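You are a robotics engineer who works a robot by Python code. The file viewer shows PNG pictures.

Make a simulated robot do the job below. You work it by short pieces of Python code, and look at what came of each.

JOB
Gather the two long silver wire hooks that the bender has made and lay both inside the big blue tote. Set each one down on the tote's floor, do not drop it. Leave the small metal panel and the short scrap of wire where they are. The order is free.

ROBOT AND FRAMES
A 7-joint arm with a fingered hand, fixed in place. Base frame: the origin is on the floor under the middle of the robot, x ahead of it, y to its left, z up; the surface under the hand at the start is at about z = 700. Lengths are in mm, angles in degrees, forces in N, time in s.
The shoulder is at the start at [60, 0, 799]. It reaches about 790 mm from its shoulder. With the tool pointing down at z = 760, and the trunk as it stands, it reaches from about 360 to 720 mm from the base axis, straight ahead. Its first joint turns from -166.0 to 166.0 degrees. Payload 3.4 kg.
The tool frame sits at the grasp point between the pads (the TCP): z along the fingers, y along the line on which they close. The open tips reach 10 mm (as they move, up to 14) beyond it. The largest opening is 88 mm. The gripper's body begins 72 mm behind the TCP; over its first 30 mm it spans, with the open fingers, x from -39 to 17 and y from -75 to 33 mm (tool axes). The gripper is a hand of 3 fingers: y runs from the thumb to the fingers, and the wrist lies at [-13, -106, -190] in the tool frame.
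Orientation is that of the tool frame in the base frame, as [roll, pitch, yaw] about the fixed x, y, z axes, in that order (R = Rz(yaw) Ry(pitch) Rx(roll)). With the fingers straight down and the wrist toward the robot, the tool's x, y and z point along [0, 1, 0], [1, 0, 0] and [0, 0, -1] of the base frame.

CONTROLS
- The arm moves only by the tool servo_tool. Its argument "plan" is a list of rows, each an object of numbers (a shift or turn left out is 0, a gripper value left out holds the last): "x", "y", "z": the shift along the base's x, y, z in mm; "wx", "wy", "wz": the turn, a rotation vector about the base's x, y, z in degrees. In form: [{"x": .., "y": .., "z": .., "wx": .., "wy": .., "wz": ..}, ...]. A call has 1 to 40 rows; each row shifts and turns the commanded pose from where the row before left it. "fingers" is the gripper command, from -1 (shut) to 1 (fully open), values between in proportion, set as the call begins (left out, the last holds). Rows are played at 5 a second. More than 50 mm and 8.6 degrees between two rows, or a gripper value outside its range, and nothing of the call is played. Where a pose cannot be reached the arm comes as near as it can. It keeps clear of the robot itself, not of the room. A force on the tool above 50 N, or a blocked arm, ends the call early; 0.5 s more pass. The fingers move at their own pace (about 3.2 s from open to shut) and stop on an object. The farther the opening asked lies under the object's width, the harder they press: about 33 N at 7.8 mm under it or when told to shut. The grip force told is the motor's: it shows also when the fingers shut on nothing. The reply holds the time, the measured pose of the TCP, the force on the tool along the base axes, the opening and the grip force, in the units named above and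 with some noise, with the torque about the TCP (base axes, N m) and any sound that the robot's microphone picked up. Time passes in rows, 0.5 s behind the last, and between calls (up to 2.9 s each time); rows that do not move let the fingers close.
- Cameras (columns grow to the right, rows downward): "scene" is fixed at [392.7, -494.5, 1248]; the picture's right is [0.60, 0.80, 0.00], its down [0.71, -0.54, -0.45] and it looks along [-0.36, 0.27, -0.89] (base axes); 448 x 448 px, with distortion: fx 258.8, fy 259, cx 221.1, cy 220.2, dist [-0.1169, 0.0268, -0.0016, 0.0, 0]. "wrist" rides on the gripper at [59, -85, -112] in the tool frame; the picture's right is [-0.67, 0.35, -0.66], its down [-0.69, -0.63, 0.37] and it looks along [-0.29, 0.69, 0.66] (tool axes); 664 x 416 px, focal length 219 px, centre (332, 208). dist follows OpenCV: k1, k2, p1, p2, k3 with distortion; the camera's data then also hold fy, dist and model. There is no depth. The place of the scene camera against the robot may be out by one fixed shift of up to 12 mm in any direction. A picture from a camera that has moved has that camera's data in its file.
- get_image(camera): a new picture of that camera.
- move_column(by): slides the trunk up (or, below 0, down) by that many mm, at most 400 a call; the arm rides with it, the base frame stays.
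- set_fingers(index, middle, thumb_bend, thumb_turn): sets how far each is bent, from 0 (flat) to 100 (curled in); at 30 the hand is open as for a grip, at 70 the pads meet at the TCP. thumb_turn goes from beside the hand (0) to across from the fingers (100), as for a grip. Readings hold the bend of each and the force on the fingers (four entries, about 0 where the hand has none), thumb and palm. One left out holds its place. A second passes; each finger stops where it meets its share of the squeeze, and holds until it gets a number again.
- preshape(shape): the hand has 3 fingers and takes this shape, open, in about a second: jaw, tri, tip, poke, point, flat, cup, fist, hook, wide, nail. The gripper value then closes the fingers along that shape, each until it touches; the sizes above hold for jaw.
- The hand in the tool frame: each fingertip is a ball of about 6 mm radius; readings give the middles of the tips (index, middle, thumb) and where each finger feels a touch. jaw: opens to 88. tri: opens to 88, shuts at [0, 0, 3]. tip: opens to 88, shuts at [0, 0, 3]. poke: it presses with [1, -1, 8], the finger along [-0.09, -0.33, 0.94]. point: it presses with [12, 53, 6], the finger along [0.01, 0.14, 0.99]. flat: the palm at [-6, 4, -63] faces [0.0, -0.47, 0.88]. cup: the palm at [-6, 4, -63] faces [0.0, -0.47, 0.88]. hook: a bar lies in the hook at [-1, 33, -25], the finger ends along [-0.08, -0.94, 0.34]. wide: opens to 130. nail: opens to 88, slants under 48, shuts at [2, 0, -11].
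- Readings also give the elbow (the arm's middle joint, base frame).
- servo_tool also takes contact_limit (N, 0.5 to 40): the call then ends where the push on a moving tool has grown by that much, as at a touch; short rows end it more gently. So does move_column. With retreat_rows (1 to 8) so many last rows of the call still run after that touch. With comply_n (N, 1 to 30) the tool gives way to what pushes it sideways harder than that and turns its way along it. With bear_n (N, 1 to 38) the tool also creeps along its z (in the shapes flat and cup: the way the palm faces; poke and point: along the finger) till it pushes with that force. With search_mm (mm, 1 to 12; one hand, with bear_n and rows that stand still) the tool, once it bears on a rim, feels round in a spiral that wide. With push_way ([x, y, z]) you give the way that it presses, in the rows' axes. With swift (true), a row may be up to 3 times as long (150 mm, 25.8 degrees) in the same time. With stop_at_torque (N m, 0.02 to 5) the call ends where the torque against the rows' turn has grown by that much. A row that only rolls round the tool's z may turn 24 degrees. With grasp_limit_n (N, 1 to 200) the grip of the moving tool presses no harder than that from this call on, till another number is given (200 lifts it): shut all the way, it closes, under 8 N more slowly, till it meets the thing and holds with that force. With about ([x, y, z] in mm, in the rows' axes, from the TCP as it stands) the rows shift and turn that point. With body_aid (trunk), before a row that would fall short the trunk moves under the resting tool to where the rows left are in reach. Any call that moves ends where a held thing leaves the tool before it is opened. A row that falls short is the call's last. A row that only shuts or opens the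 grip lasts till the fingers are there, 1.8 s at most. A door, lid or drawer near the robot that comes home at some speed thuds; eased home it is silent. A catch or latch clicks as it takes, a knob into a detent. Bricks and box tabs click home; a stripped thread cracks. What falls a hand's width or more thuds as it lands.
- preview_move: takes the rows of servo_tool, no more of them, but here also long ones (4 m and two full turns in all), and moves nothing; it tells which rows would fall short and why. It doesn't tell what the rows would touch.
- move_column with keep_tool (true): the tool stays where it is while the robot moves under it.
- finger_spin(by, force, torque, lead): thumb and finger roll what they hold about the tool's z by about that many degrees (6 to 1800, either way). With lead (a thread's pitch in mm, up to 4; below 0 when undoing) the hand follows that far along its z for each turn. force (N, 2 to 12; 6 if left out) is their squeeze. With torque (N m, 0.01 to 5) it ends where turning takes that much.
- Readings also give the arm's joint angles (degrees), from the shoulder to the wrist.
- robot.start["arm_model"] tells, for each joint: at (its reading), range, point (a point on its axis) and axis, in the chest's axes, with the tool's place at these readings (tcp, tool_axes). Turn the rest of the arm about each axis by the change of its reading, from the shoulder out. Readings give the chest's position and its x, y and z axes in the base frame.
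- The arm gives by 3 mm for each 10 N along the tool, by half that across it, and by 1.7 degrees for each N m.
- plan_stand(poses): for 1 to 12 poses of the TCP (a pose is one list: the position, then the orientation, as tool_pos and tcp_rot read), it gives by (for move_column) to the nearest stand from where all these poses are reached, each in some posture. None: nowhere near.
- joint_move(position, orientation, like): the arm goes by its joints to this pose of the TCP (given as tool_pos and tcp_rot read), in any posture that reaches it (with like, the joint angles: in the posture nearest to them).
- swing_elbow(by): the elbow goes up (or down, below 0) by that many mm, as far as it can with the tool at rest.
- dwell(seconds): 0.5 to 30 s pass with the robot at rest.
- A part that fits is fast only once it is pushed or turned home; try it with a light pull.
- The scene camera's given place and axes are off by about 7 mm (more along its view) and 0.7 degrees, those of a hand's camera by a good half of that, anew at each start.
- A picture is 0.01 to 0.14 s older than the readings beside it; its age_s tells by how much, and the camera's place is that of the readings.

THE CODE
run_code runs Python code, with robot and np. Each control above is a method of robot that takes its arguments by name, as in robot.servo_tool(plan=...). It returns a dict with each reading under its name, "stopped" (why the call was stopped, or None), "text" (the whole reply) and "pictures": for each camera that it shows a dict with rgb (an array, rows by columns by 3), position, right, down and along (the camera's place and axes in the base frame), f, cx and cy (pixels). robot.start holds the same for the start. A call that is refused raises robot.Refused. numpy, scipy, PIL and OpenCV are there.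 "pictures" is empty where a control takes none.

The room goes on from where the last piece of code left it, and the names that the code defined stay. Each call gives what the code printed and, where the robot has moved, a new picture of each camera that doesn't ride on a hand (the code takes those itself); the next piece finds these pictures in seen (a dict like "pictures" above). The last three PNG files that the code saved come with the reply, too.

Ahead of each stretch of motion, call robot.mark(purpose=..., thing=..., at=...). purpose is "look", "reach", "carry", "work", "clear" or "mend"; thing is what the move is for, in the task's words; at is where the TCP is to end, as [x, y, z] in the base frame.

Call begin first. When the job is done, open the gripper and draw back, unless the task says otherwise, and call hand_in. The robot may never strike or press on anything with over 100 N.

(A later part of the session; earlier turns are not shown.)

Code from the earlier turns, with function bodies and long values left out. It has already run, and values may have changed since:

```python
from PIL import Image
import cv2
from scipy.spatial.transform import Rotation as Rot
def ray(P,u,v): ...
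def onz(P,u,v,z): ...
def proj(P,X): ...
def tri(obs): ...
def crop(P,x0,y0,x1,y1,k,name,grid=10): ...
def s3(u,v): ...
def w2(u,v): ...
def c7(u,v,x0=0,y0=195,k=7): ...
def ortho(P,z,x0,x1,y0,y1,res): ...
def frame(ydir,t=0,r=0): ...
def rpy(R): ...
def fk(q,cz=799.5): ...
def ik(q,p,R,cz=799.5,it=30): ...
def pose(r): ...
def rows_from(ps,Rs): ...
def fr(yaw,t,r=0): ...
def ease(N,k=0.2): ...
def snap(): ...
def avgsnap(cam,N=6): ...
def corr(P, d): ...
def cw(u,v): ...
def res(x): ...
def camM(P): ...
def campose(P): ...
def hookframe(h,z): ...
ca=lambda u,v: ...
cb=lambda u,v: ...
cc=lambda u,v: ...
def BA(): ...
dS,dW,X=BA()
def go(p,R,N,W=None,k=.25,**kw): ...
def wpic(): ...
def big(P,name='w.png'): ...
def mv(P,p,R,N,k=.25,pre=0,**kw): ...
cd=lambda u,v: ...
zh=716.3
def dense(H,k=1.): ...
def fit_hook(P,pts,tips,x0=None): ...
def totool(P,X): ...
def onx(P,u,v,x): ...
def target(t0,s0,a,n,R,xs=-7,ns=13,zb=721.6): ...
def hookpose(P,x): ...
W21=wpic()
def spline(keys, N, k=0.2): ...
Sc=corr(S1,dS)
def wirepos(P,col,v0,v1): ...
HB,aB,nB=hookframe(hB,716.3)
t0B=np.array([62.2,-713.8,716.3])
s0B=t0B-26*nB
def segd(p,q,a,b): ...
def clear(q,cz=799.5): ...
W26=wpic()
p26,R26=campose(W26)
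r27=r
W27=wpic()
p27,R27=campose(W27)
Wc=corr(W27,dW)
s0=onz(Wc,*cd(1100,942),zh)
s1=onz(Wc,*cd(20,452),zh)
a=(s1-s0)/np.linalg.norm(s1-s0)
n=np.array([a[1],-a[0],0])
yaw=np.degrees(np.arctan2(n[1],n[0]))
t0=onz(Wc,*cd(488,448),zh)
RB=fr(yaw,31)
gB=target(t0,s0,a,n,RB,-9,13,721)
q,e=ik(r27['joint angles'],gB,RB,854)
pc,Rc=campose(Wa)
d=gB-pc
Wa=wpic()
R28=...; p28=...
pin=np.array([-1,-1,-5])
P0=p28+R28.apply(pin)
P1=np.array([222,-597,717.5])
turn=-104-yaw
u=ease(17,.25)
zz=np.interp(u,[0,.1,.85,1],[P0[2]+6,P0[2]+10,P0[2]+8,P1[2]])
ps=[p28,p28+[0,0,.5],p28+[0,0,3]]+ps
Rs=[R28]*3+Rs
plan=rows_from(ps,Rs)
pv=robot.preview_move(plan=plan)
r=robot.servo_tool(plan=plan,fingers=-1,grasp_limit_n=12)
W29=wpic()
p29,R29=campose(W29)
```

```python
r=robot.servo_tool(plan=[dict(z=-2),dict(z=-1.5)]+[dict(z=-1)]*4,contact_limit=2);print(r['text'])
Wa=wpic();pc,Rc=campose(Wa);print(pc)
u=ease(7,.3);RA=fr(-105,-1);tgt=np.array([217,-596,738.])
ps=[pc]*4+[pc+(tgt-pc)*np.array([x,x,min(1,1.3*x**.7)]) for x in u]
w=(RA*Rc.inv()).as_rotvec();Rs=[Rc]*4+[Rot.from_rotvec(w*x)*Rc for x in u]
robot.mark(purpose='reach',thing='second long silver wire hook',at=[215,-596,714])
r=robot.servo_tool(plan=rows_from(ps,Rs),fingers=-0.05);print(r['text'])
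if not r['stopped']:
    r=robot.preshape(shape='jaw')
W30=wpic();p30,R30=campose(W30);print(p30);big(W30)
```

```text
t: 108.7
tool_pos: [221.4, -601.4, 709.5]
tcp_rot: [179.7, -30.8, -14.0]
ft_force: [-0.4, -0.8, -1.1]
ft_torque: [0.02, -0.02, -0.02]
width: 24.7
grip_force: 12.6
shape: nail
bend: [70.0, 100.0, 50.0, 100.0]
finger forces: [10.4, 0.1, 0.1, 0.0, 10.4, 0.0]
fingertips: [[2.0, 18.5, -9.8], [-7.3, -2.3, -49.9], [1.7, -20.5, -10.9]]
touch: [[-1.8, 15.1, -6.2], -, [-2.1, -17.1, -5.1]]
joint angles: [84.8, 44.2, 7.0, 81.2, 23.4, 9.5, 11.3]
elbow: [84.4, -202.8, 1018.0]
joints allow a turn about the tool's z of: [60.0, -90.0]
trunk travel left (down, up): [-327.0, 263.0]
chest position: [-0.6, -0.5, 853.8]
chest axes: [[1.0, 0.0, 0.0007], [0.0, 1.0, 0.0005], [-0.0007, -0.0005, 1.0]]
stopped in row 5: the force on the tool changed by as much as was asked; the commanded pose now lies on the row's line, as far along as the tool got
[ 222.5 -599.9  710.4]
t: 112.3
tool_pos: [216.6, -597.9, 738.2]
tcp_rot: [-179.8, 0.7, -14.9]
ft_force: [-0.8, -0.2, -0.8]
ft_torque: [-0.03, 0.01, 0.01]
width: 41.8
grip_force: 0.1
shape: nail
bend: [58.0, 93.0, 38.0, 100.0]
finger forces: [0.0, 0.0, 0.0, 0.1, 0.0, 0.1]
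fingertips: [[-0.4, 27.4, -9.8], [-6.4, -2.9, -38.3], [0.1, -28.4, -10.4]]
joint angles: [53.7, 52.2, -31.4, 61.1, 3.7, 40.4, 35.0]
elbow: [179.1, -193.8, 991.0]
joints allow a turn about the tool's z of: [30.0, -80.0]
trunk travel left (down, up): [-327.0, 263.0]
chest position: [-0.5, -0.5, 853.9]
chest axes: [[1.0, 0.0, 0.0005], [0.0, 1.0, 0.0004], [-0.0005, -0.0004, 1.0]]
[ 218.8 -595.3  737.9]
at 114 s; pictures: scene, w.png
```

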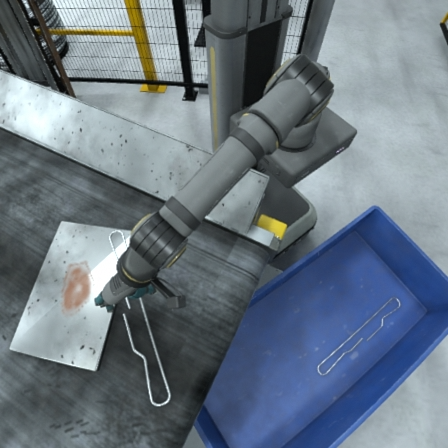

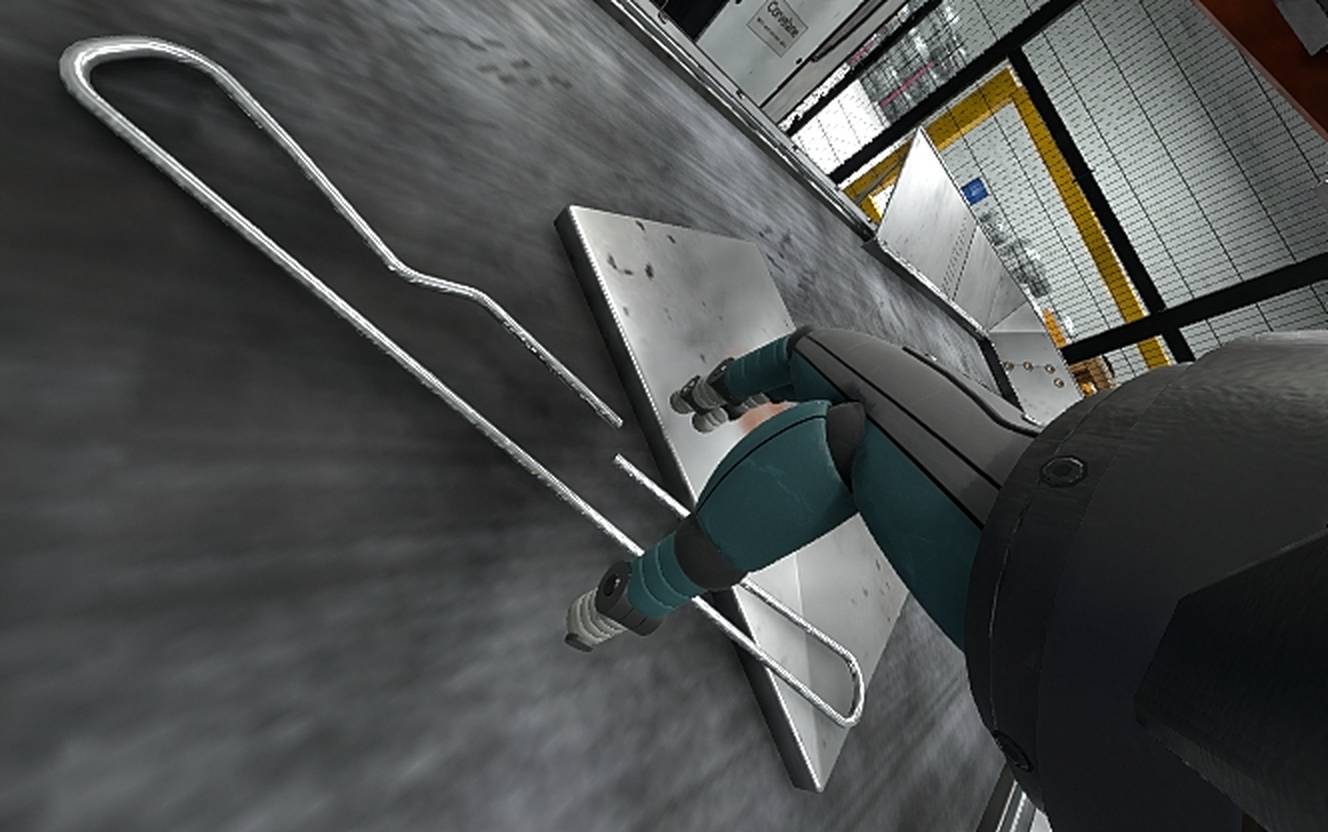

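```python
x,c,XH=fit_hook(W30,[(630,544),(500,438),(300,274),(150,151),(90,100),(73,68),(105,48),(165,50),(220,74),(320,180),(402,271),(475,294),(550,361),(710,612),(800,686),(847,721),(859,696),(848,658),(800,621),(755,588),(675,504)],[(616,458),(620,424)],x0=[8,-11,26,-4,-2,0])
print(x,c);print(XH[[0,8,17,18,-1]])
o,Rh=hookpose(W30,x);print(o,rpy(Rh))
gW=o+Rh.apply([-11,13.2,0]);gT=gW-Rh.apply([0,-.5,1.8]);print(gT)
assert abs(gT[2]-715)<2 and np.linalg.norm(gT[:2]-[214,-597])<5
gT[2]=min(gT[2],715)-.7
r=mv(W30,gT+[0,0,15],Rh,6,fingers=-0.08);print(r['width'],r['fingertips'])
Wa=wpic();pc,Rc=campose(Wa);print(pc);d=gT-pc-[0,0,1]
assert r['width']<44
plan=[dict(x=d[0]*k,y=d[1]*k,z=d[2]*m) for k,m in zip((.4,.3,0,0),(.22,.31,.3,.17))]
r=robot.servo_tool(plan=plan,contact_limit=3);print(r['text'])
Wa=wpic();pc,Rc=campose(Wa);print(pc)
if not r['stopped'] and max(r['finger forces'])<.5:
    r=robot.servo_tool(plan=[dict(z=float(np.clip(gT[2]-pc[2],-2,0)))]+[dict(z=0)]*3,fingers=-1,grasp_limit_n=7);print(r['text'])
W31=wpic();p31,R31=campose(W31);print(p31);crop(W31,250,180,410,340,7,'b.png')
```

```text
[  8.9 -10.2  25.5  -4.1  -1.9  -0.6] 12.582538877454851
[[ 223.1 -613.8  714.2]
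 [  55.3 -550.4  720.9]
 [ 412.3 -641.6  704.3]
 [ 413.4 -648.6  704.6]
 [ 227.7 -627.6  714.6]]
[ 229.8 -587.5  712.4] [176.25838847985665, 2.573279254643344, -14.316209283630947]
[ 215.9 -598.   715.6]
40.1 [[4.5, 26.0, 2.9], [-8.7, 26.8, 4.5], [0.3, -27.2, 2.1]]
[ 216.4 -599.7  729.6]
t: 119.0
tool_pos: [213.1, -597.9, 713.6]
tcp_rot: [175.7, 2.8, -14.4]
ft_force: [-0.6, 1.1, 0.9]
ft_torque: [-0.04, -0.01, 0.0]
width: 40.0
grip_force: 0.1
shape: jaw
bend: [52.0, 51.0, 52.0, 100.0]
finger forces: [0.0, 0.0, 0.0, 0.0, 0.0, 0.0]
fingertips: [[4.5, 26.0, 2.9], [-8.7, 26.8, 4.5], [0.3, -27.2, 2.1]]
joint angles: [49.4, 54.0, -35.2, 66.7, 1.0, 32.4, 39.0]
elbow: [196.6, -185.9, 985.4]
joints allow a turn about the tool's z of: [40.0, -80.0]
trunk travel left (down, up): [-327.0, 263.0]
chest position: [-0.4, -0.4, 853.9]
chest axes: [[1.0, 0.0, 0.0005], [0.0, 1.0, 0.0004], [-0.0005, -0.0004, 1.0]]
[ 215.2 -596.3  711.7]
t: 121.0
tool_pos: [213.0, -597.8, 713.3]
tcp_rot: [175.8, 2.8, -14.5]
ft_force: [-0.1, -0.6, -0.1]
mean force: [-0.01, -0.21, 0.0]
ft_torque: [0.0, 0.06, 0.01]
width: 21.7
grip_force: 7.3
shape: jaw
bend: [64.0, 64.0, 59.0, 100.0]
finger forces: [3.2, 0.0, 0.1, 0.0, 3.8, 0.0]
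fingertips: [[5.6, 14.1, 2.5], [-8.9, 12.4, 2.1], [0.1, -15.7, 2.0]]
touch: [[6.2, 18.1, -10.0], -, [-0.1, -12.5, 0.2]]
joint angles: [49.4, 54.1, -35.2, 66.7, 1.0, 32.4, 39.1]
elbow: [193.8, -186.9, 984.2]
joints allow a turn about the tool's z of: [40.0, -80.0]
trunk travel left (down, up): [-327.0, 263.0]
chest position: [-0.4, -0.5, 853.9]
chest axes: [[1.0, 0.0, 0.0004], [0.0, 1.0, 0.0005], [-0.0004, -0.0005, 1.0]]
[ 215.2 -596.3  711.4]
at 121 s; pictures: scene, b.png
```

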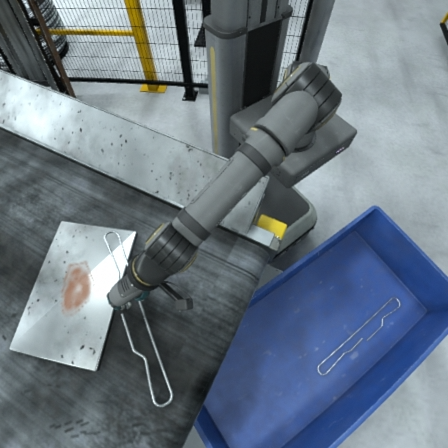

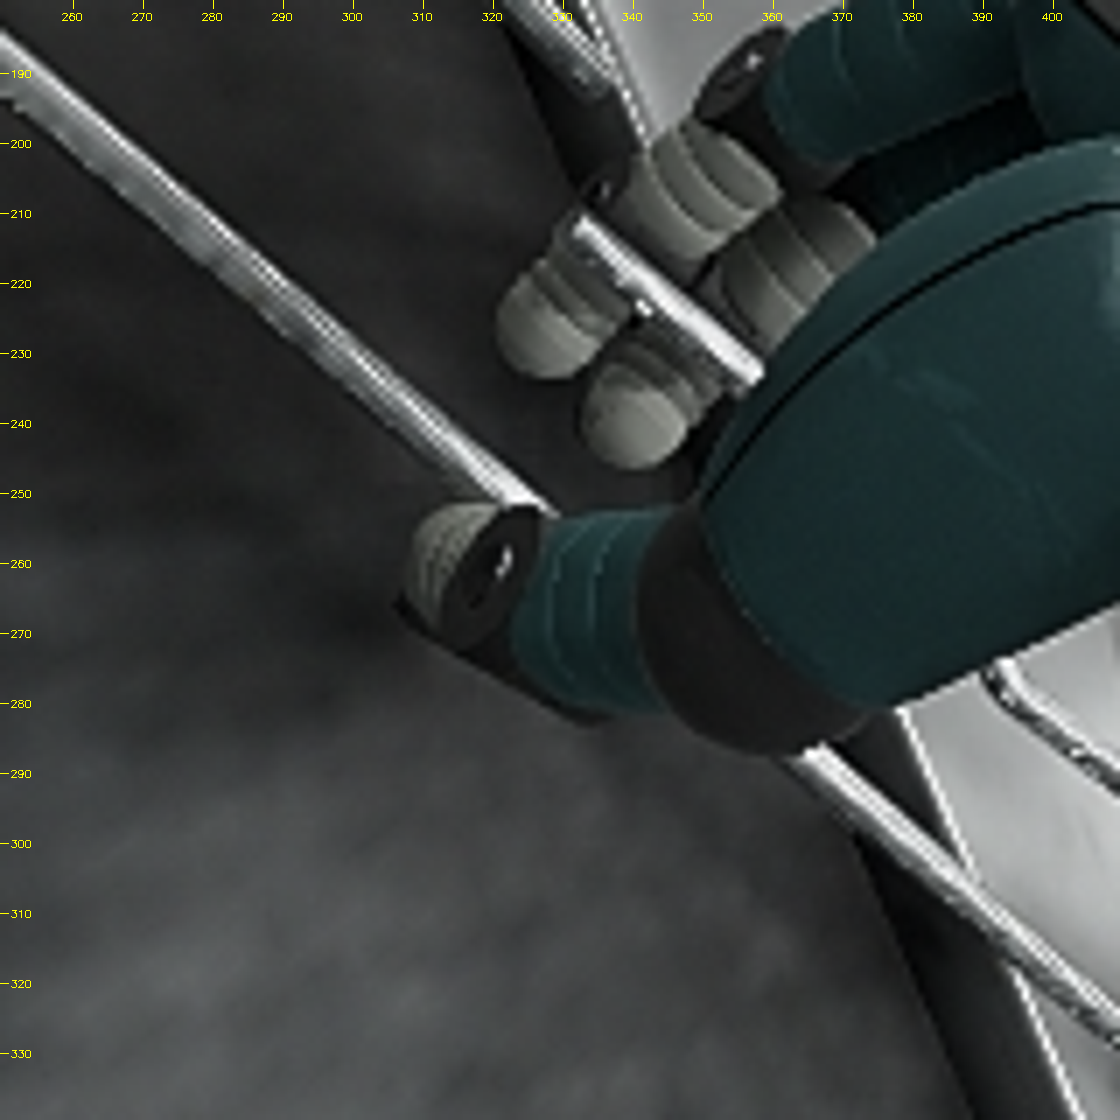

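```python
robot.mark(purpose='mend',thing='second long silver wire hook',at=[215,-597,715])
r=robot.servo_tool(plan=[dict(z=0),dict(z=0),dict(z=0),dict(z=1.5,y=-.5),dict(z=1.5,y=-.5)],fingers=-0.08);print(r['text'])
W32=wpic();p32,R32=campose(W32);print(p32);crop(W32,250,180,410,340,7,'b.png');big(W32)
```

```text
t: 123.4
tool_pos: [214.3, -600.8, 716.2]
tcp_rot: [175.8, 2.8, -14.5]
ft_force: [0.1, 0.3, -0.3]
ft_torque: [0.0, 0.0, 0.0]
width: 41.0
grip_force: 0.0
shape: jaw
bend: [52.0, 52.0, 50.0, 100.0]
finger forces: [0.1, 0.0, 0.1, 0.1, 0.1, 0.0]
fingertips: [[5.1, 26.1, 3.8], [-8.8, 25.1, 2.9], [-0.1, -26.6, 1.3]]
joint angles: [49.8, 54.4, -35.0, 65.3, 1.1, 33.3, 38.9]
elbow: [193.5, -187.1, 982.2]
joints allow a turn about the tool's z of: [40.0, -80.0]
trunk travel left (down, up): [-327.0, 263.0]
chest position: [-0.4, -0.4, 853.9]
chest axes: [[1.0, 0.0, 0.0005], [0.0, 1.0, 0.0004], [-0.0005, -0.0004, 1.0]]
[ 215.4 -599.   716.2]
at 123 s; pictures: scene, b.png, w.png
```

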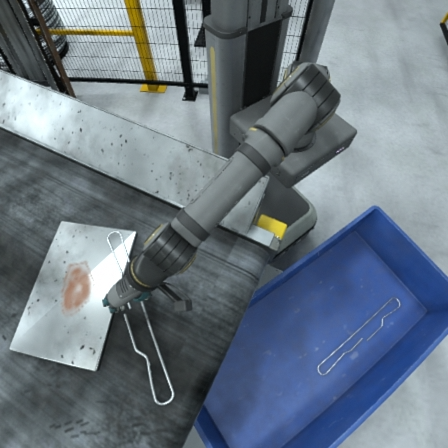

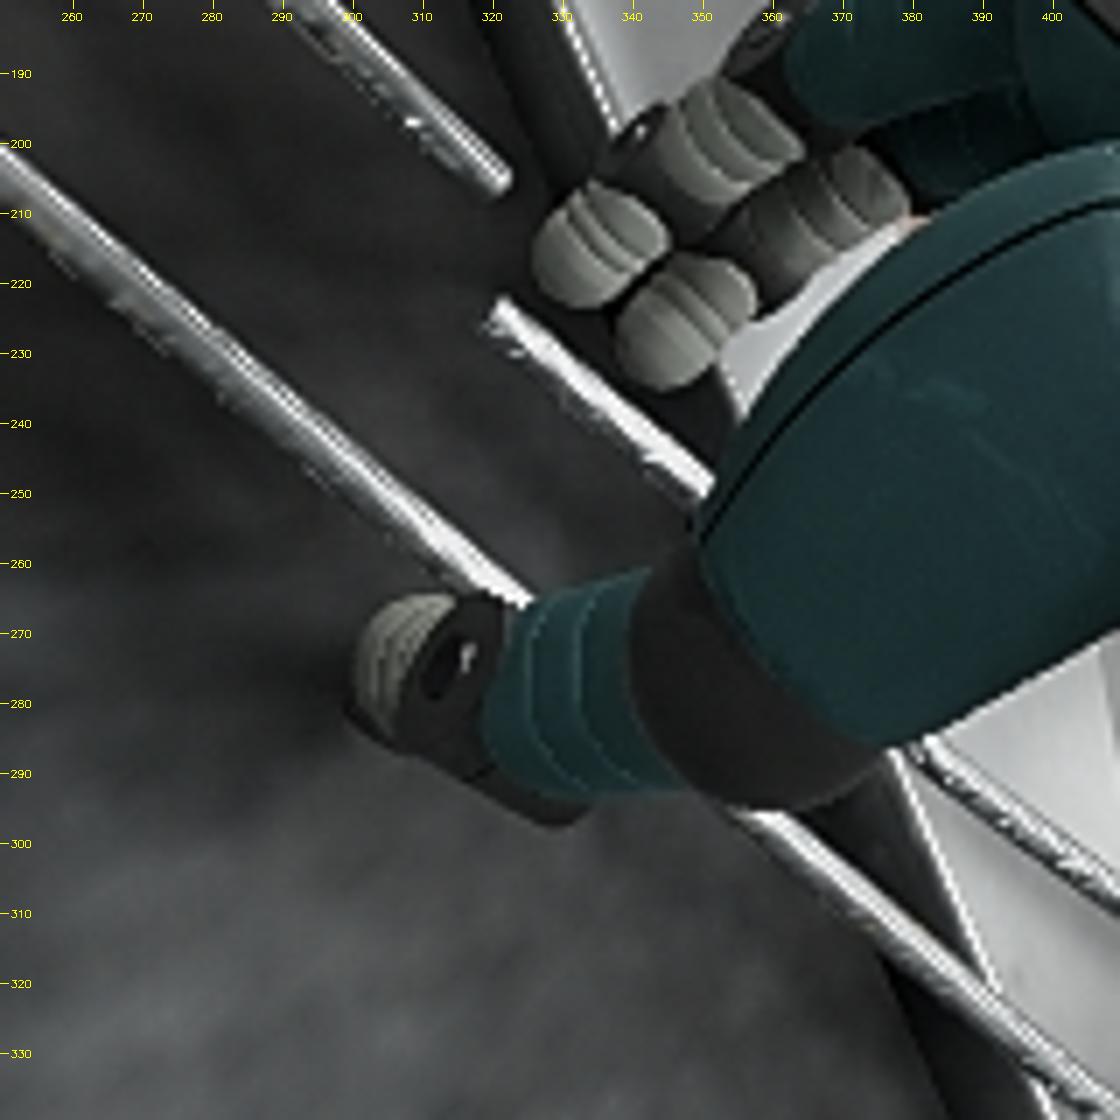

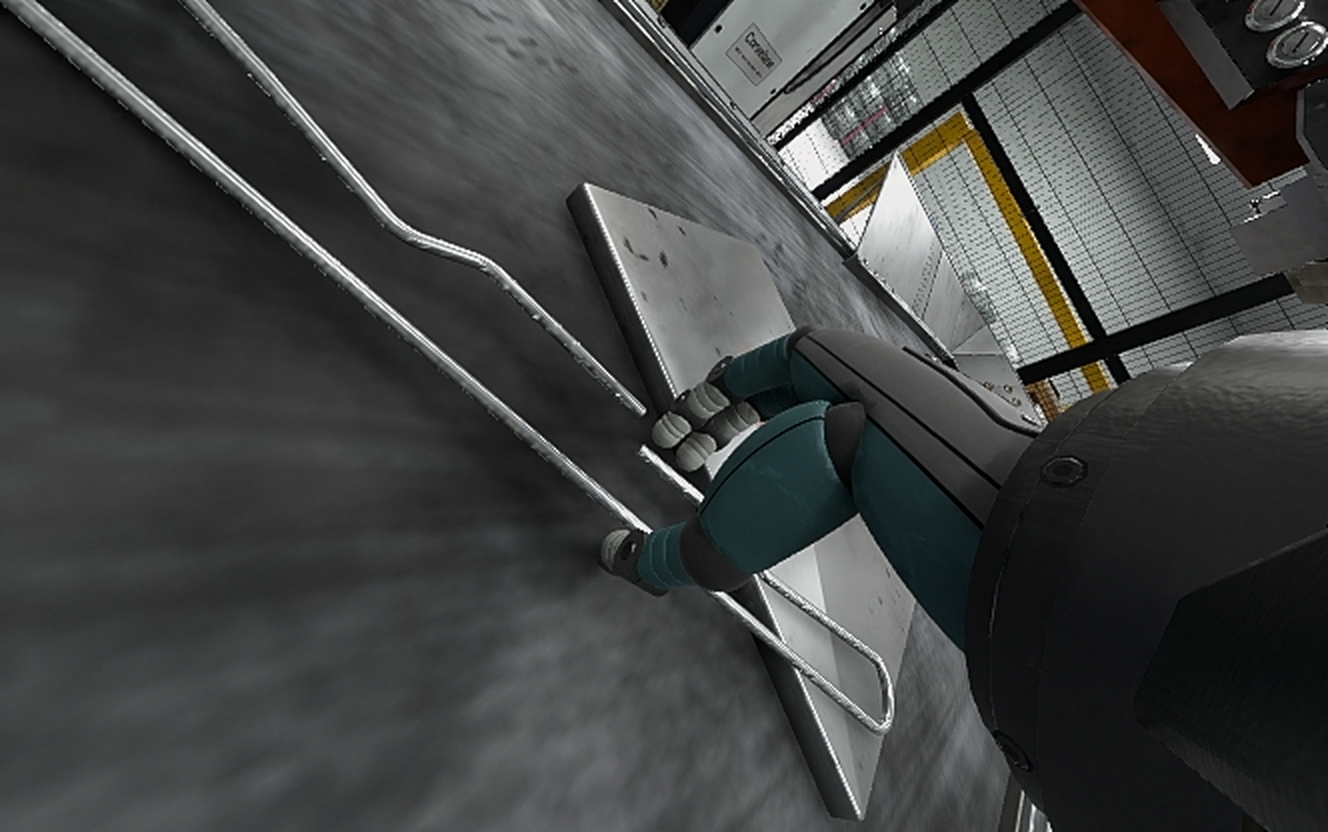

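```python
x,c,XH=fit_hook(W32,[(620,508),(500,408),(300,242),(150,117),(50,35),(215,27),(320,143),(410,236),(485,265),(570,342),(740,613),(820,680),(875,725),(889,700),(878,660),(830,620),(780,587),(685,486)],[(640,451),(644,411)],x0=[11,-14,4,0,0,0]);print(x,c,XH[[0,8,17]])
xA,c,XA=fit_hook(W21,[(620,500),(500,394),(300,213),(150,74),(90,20),(245,25),(330,128),(415,221),(495,257),(570,333),(740,613),(820,684),(872,731),(884,705),(873,663),(830,623),(780,584),(685,482)],[(639,441),(643,404)],x0=[11,-14,4,0,0,0]);print(xA,c,XA[[0,8,17]])
r=robot.servo_tool(plan=[dict(z=-1.5,x=.3,y=1.,wz=1.)])
Wa=wpic();pc,Rc=campose(Wa);print(pc)
if 713.4<pc[2]<715.3:
    r=robot.servo_tool(plan=[dict(z=0)]*3,fingers=-1,grasp_limit_n=7);print(r['text'])
W33=wpic();p33,R33=campose(W33);print(p33);crop(W33,250,180,410,340,7,'b.png')
```

```text
[  9.2 -15.4   2.8  -0.1  -0.   -1.9] 14.550378875259083 [[ 222.1 -613.1  713.9]
 [  52.4 -555.   721.6]
 [ 412.  -635.   702.7]]
[ 12.5 -12.6   2.7   0.9   0.3   0. ] 9.784376516180531 [[ 221.2 -612.3  713.7]
 [  53.7 -547.9  720.6]
 [ 410.3 -641.2  704.3]]
[ 215.4 -597.2  714.5]
t: 125.4
tool_pos: [214.4, -598.9, 713.4]
tcp_rot: [175.8, 2.6, -13.4]
ft_force: [1.2, 0.2, -0.4]
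mean force: [-0.02, -0.01, 0.07]
ft_torque: [0.01, 0.02, 0.04]
width: 27.5
grip_force: 7.1
shape: jaw
bend: [59.0, 58.0, 56.0, 100.0]
finger forces: [3.4, 3.3, 0.1, 0.0, 6.7, 0.0]
fingertips: [[4.7, 18.7, 3.1], [-10.6, 19.9, 2.7], [-0.6, -21.7, 1.3]]
touch: [[4.8, 14.3, 2.8], [-9.5, 15.0, 3.0], [0.0, -17.1, 1.6]]
joint angles: [50.0, 53.7, -34.4, 66.9, 1.1, 31.9, 37.7]
elbow: [190.4, -187.0, 985.3]
joints allow a turn about the tool's z of: [40.0, -80.0]
trunk travel left (down, up): [-327.0, 263.0]
chest position: [-0.4, -0.5, 853.9]
chest axes: [[1.0, 0.0, 0.0005], [0.0, 1.0, 0.0004], [-0.0005, -0.0004, 1.0]]
[ 215.2 -597.1  714.3]
at 125 s; pictures: scene, b.png
```

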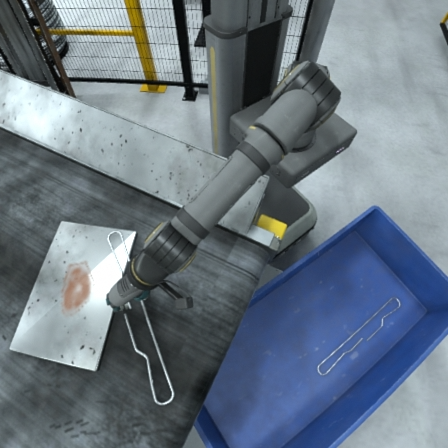

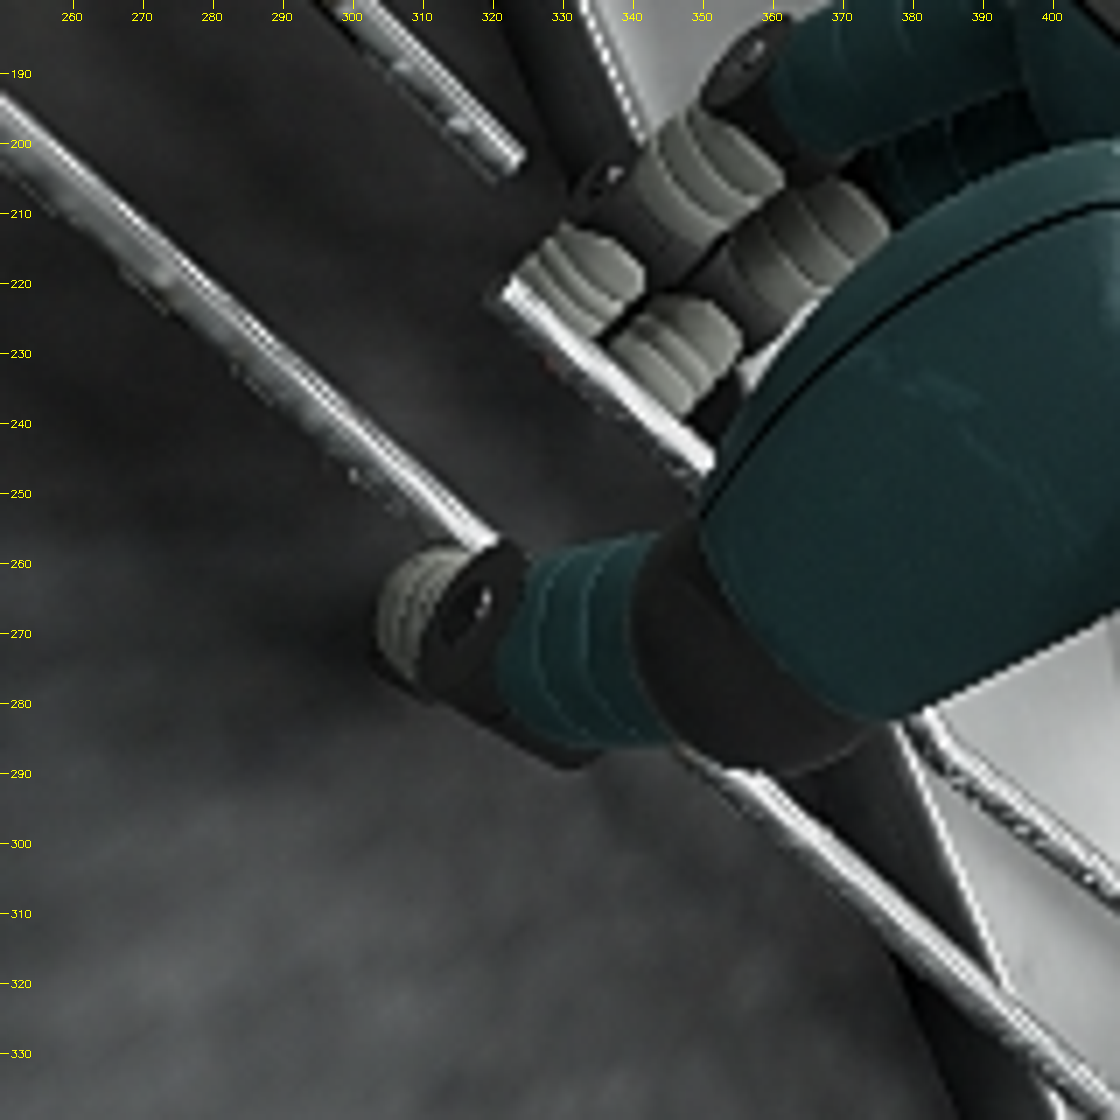

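```python
robot.mark(purpose='carry',thing='second long silver wire hook',at=[565,-145,393])
r=mv(W33,p33+[3,0,28],fr(-103,0),5,k=.4,pre=2,fingers=-1,grasp_limit_n=22);print(r['text']);r34=r
W34=wpic();p34,R34=campose(W34);print(p34);big(W34)
for P in (W34,wpic()):print(wirepos(P,75,25,80),wirepos(P,150,90,140))
ps,Rs=spline([[*p34,-103,0],[365,-525,755,-78,2],[500,-375,748,-45,3],[560,-225,685,-17,3],[566,-155,560,-5,3],[566,-145,430,-3.5,2.5]],32)
Rs[0]=R34;plan=rows_from(ps,Rs)
q=np.array(r34['joint angles']);rim=(np.array([371,136,549.]),np.array([340,-353,549.]))
for i,(p_,R_) in enumerate(zip(ps+[np.array([566,-145,392.])],Rs+[Rs[-1]])):
    q,e=ik(q,p_,R_,854);pts=fk(q,854)[2];e0=p_+R_.apply([-170,0,-12])
    if i%3==0:print(i,p_,q,round(e,1),'clr',clear(q,854),round(segd(pts[3],pts[5],*rim)),'near end',e0,round(e0[0]*.887+e0[1]*.462-137),'far',p_+R_.apply([204,0,16]))
print(robot.preview_move(plan=plan+[dict(z=-42)])['text'])
```

```text
t: 127.4
tool_pos: [217.5, -599.6, 742.2]
tcp_rot: [179.9, 0.0, -12.8]
ft_force: [0.4, -0.5, -1.2]
ft_torque: [0.02, 0.0, -0.02]
width: 3.1
grip_force: 21.9
shape: jaw
bend: [71.0, 72.0, 69.0, 100.0]
finger forces: [0.4, 0.0, 0.1, 0.1, 0.0, 0.0]
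fingertips: [[4.8, 4.3, 2.2], [-8.0, 1.1, 1.7], [-0.2, 1.4, -1.7]]
joint angles: [55.0, 51.5, -29.7, 61.1, 4.1, 39.3, 32.4]
elbow: [172.5, -189.7, 993.2]
joints allow a turn about the tool's z of: [30.0, -70.0]
trunk travel left (down, up): [-327.0, 263.0]
chest position: [-0.4, -0.5, 853.9]
chest axes: [[1.0, 0.0, 0.0005], [0.0, 1.0, 0.0005], [-0.0005, -0.0005, 1.0]]
[ 219.3 -599.2  741.2]
31.86 127.77
31.87 127.81
0 [ 219.3 -599.2  741.2] [ 55.2  51.6 -29.5  60.9   4.3  39.5  32.2] 0.0 clr 181 420 near end [  53.5 -561.8  753.3] -349 far [ 418.3 -644.2  725.1]
3 [ 240.7 -591.7  744.1] [ 53.5  50.4 -28.5  62.2   4.   38.6  31.1] 0.0 clr 185 417 near end [  73.1 -562.9  755.1] -332 far [ 441.9 -626.2  729.3]
6 [ 301.6 -564.3  751.4] [ 49.6  46.8 -24.7  65.7   3.7  36.2  26.4] 0.0 clr 194 410 near end [ 131.4 -564.8  759.7] -281 far [ 505.9 -563.8  739.8]
9 [ 377.7 -515.4  754.9] [ 45.6  42.4 -18.2  70.7   3.5  32.6  18.4] 0.0 clr 204 401 near end [ 212.8 -558.4  760.7] -206 far [ 575.5 -463.8  746.5]
12 [ 445.8 -450.2  752.9] [ 42.4  38.4 -10.7  76.3   3.7  28.9  10.1] 0.0 clr 213 395 near end [ 297.7 -534.4  756.8] -120 far [ 623.5 -349.   746.6]
15 [ 499.4 -376.   748.1] [40.7 35.2 -2.2 81.7  4.2 26.   0.9] 0.0 clr 222 394 near end [ 378.5 -496.1  751.2] -30 far [ 644.6 -231.9  742.8]
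18 [ 539.8 -292.6  724.9] [40.6 34.7  7.7 87.5  5.2 21.5 -9.6] 0.0 clr 225 376 near end [ 456.6 -441.3  728. ] 64 far [ 639.6 -114.1  719.6]
21 [ 560.8 -218.4  679.1] [ 41.3  38.4  16.8  92.6   5.   14.8 -18.9] 0.0 clr 216 335 near end [ 514.2 -382.4  682.2] 142 far [616.6 -21.6 673.8]
24 [ 565.6 -163.6  592.5] [ 41.5  50.2  22.5  94.4   2.    4.3 -26.3] 0.0 clr 187 256 near end [ 546.6 -332.9  595.6] 194 far [588.4  39.7 587.2]
27 [ 566. -148.  499.] [ 40.4  66.4  23.   87.5  -1.6  -3.4 -30.2] 0.0 clr 153 175 near end [ 554.3 -318.   502.6] 208 far [580.1  56.  493.2]
30 [ 566.  -145.1  441.4] [ 39.6  77.6  23.2  79.4  -4.   -5.9 -32. ] 0.0 clr 127 134 near end [ 555.6 -315.1  445.7] 210 far [578.5  59.  434.5]
33 [ 566. -145.  392.] [ 39.4  88.2  24.4  69.6  -6.7  -5.9 -33.6] 0.0 clr 109 105 near end [ 555.6 -315.   396.6] 210 far [578.5  59.1 384.9]
every row is in reach
fingertips at the last pose, as now bent (base frame): [[568.0, -140.0, 387.0], [564.0, -153.0, 387.0], [565.0, -145.0, 390.0]]
at 127 s; pictures: scene, w.png
```

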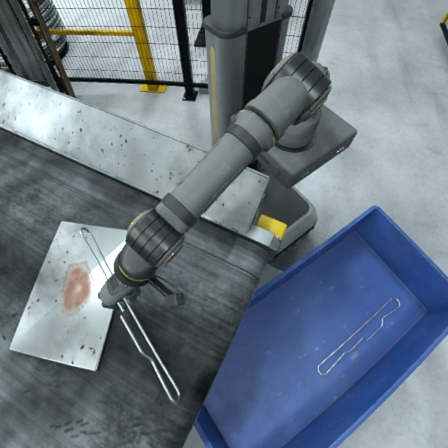

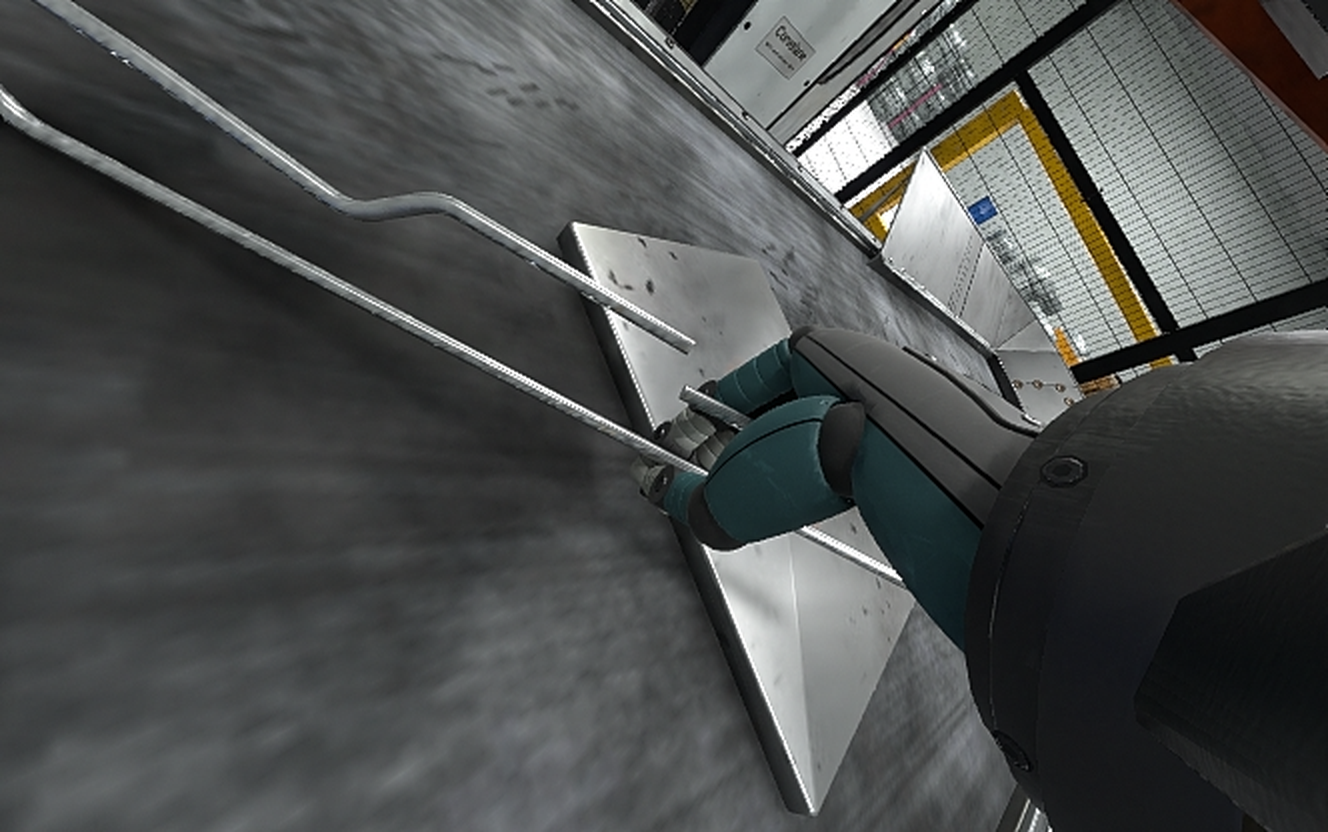

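```python
best=None
for x0 in ([12,-8,-10,-50,-12,0],[12,0,-10,-70,-12,0],[12,-12,-12,-25,-12,-8]):
    out=fit_hook(W34,[(700,473),(650,450),(500,371),(300,267),(150,189),(40,131),(80,20),(200,100),(300,172),(360,210),(440,202),(560,270),(820,538),(890,577),(730,414)],[(685,393),(691,347)],x0=x0);print(out[0],out[1])
    if best is None or out[1]<best[1]:best=out
x,c,XH=best;print(XH[[0,8,12,17,18,20,-1]]);o,Rh=hookpose(W34,x);print(o,rpy(Rh))
S34=avgsnap('scene',1);a_=crop(S34,60,210,220,420,6,'s.png')
for uv in proj(Sc,dense(XH,12)):cv2.circle(a_,(int((uv[0]-60+.5)*6),int((uv[1]-210+.5)*6)),2,(255,0,0),-1)
Image.fromarray(a_).save('s.png');crop(W34,290,160,410,290,8,'b.png')
```

```text
[ 13.2   5.5  -5.9 -72.4  -5.9 -17.1] 13.016326755150907
[ 13.9   3.8  -7.8 -74.2  -6.4 -17.2] 11.14352327187009
[ 14.1   4.   -7.5 -74.5  -5.7 -17.2] 10.803029603272849
[[ 238.1 -614.1  774. ]
 [  60.8 -599.   798.4]
 [ 212.7 -605.2  753.5]
 [ 418.3 -618.3  709.6]
 [ 422.4 -620.3  714.9]
 [ 418.9 -625.   733.3]
 [ 248.3 -618.1  783.5]]
[ 232.2 -606.2  748.7] [106.16158452998697, 13.94628028634167, -3.078846446520206]
at 127 s; pictures: s.png, b.png
```

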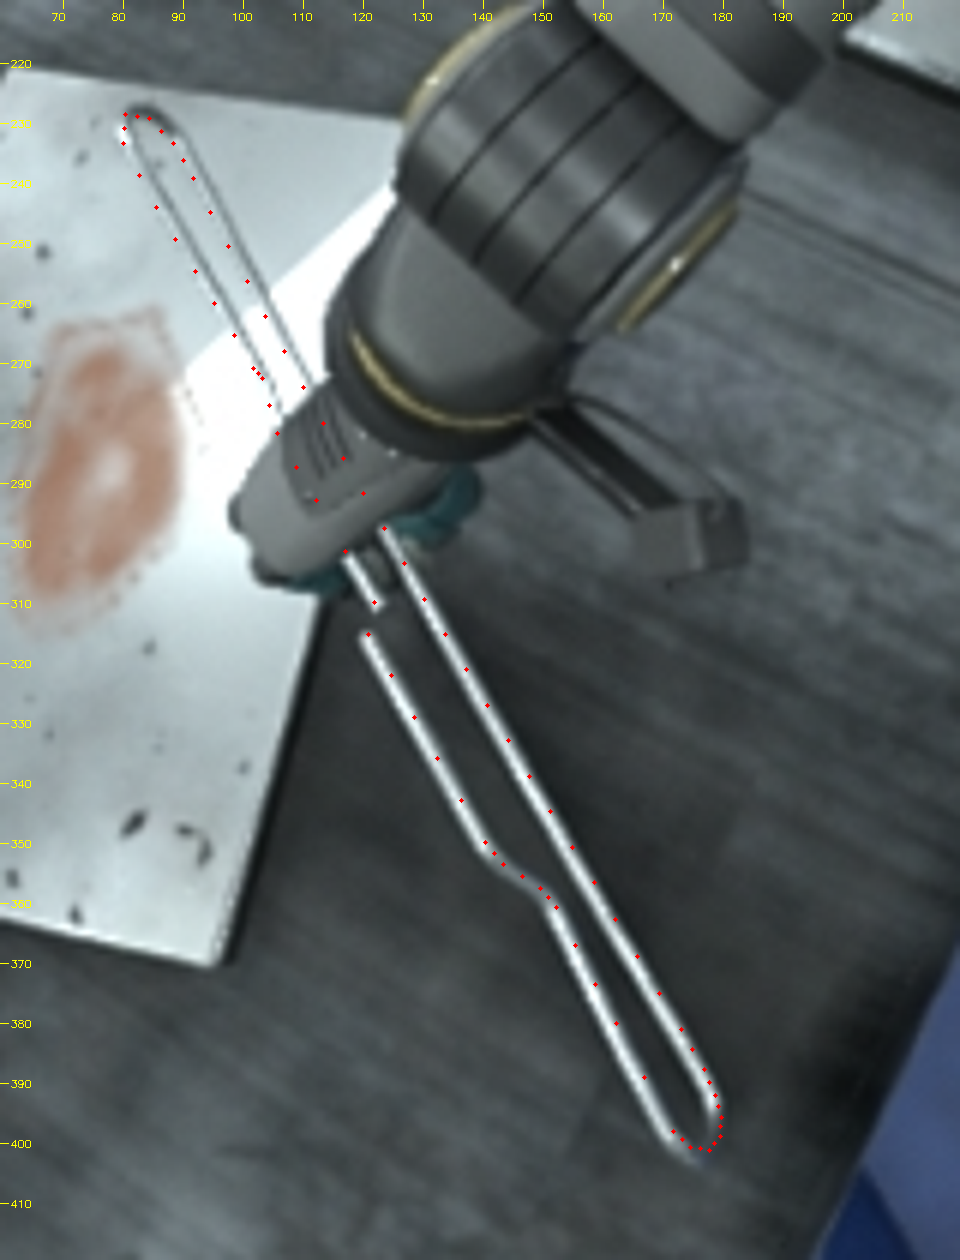

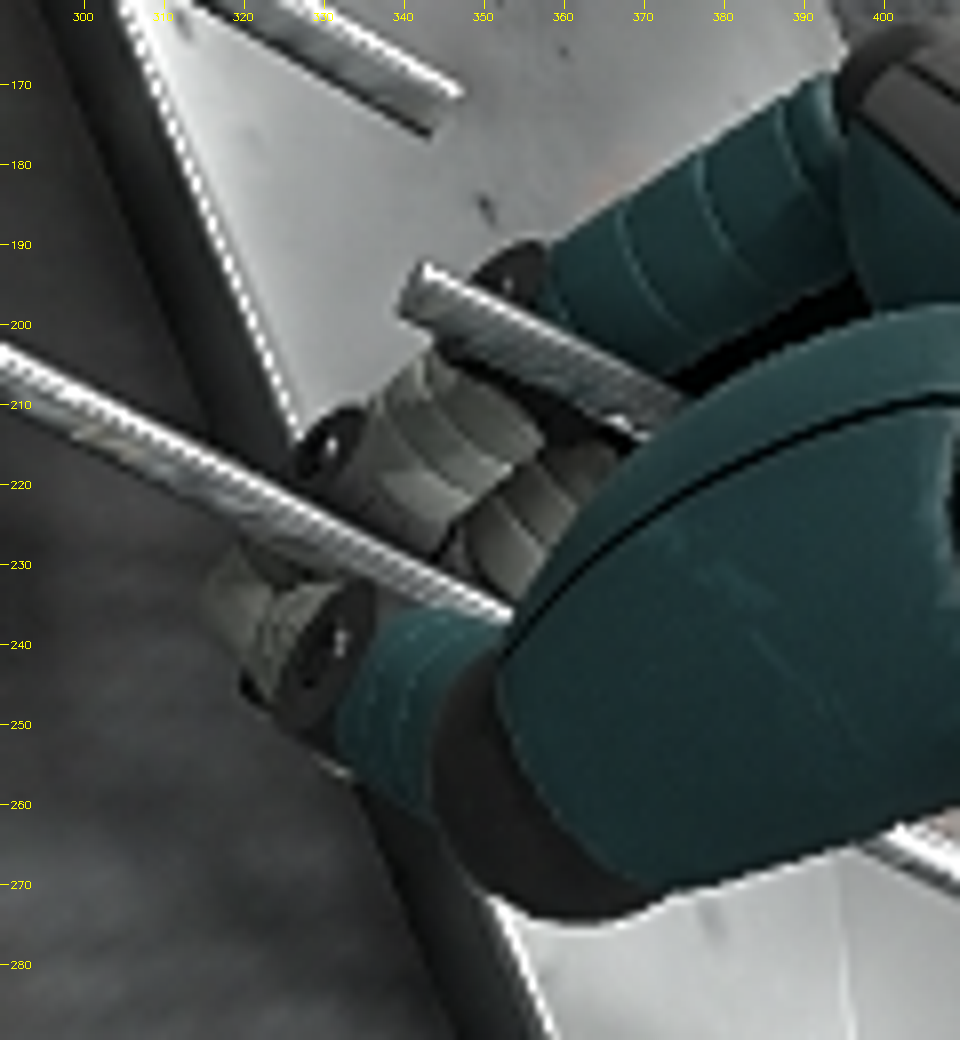

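```python
robot.mark(purpose='mend',thing='second long silver wire hook',at=[210,-581,714])
r=mv(W34,np.array([210,-581,714.]),fr(-106,-1),9,k=.3,contact_limit=3);print(r['text'])
Wa=wpic();print(campose(Wa)[0]);big(Wa,'a.png')
r=robot.servo_tool(plan=[dict(z=0)]*2,fingers=0.1);print(r['text'])
W35=wpic();p35,R35=campose(W35);print(p35);big(W35)
```

```text
t: 129.8
tool_pos: [205.8, -578.9, 714.6]
tcp_rot: [179.9, 0.7, -16.0]
ft_force: [-0.5, -0.8, -0.8]
ft_torque: [0.0, 0.0, 0.0]
width: 0.2
grip_force: 21.2
shape: jaw
bend: [70.0, 72.0, 75.0, 100.0]
finger forces: [2.7, 1.2, 0.0, 0.0, 0.0, 0.1]
fingertips: [[5.8, 4.3, 3.9], [-7.4, 1.2, 2.0], [0.9, 0.9, 0.7]]
touch: [[5.2, 6.7, -9.3], [-3.0, 8.8, -9.6], -]
joint angles: [50.5, 50.0, -33.1, 70.8, 2.7, 34.2, 37.4]
elbow: [182.9, -181.7, 1000.0]
joints allow a turn about the tool's z of: [40.0, -90.0]
trunk travel left (down, up): [-327.0, 263.0]
chest position: [-0.4, -0.5, 853.9]
chest axes: [[1.0, 0.0, 0.0005], [0.0, 1.0, 0.0005], [-0.0005, -0.0005, 1.0]]
[ 209.8 -578.4  714.1]
t: 131.6
tool_pos: [205.8, -578.8, 714.9]
tcp_rot: [179.9, 0.8, -16.0]
ft_force: [0.1, -0.2, 0.5]
mean force: [0.26, 0.02, -0.73]
ft_torque: [-0.03, 0.0, 0.01]
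width: 48.4
grip_force: 0.0
shape: jaw
bend: [48.0, 48.0, 49.0, 100.0]
finger forces: [0.0, 0.0, 0.1, 0.0, 0.0, 0.0]
fingertips: [[5.6, 29.8, 3.3], [-9.1, 29.8, 3.1], [-0.1, -31.5, 1.7]]
joint angles: [50.4, 50.0, -33.1, 70.8, 2.7, 34.2, 37.4]
elbow: [182.9, -181.7, 1000.0]
joints allow a turn about the tool's z of: [40.0, -90.0]
trunk travel left (down, up): [-327.0, 263.0]
chest position: [-0.4, -0.4, 853.9]
chest axes: [[1.0, 0.0, 0.0005], [0.0, 1.0, 0.0004], [-0.0005, -0.0004, 1.0]]
[ 209.9 -578.3  714.5]
at 132 s; pictures: scene, a.png, w.png
```

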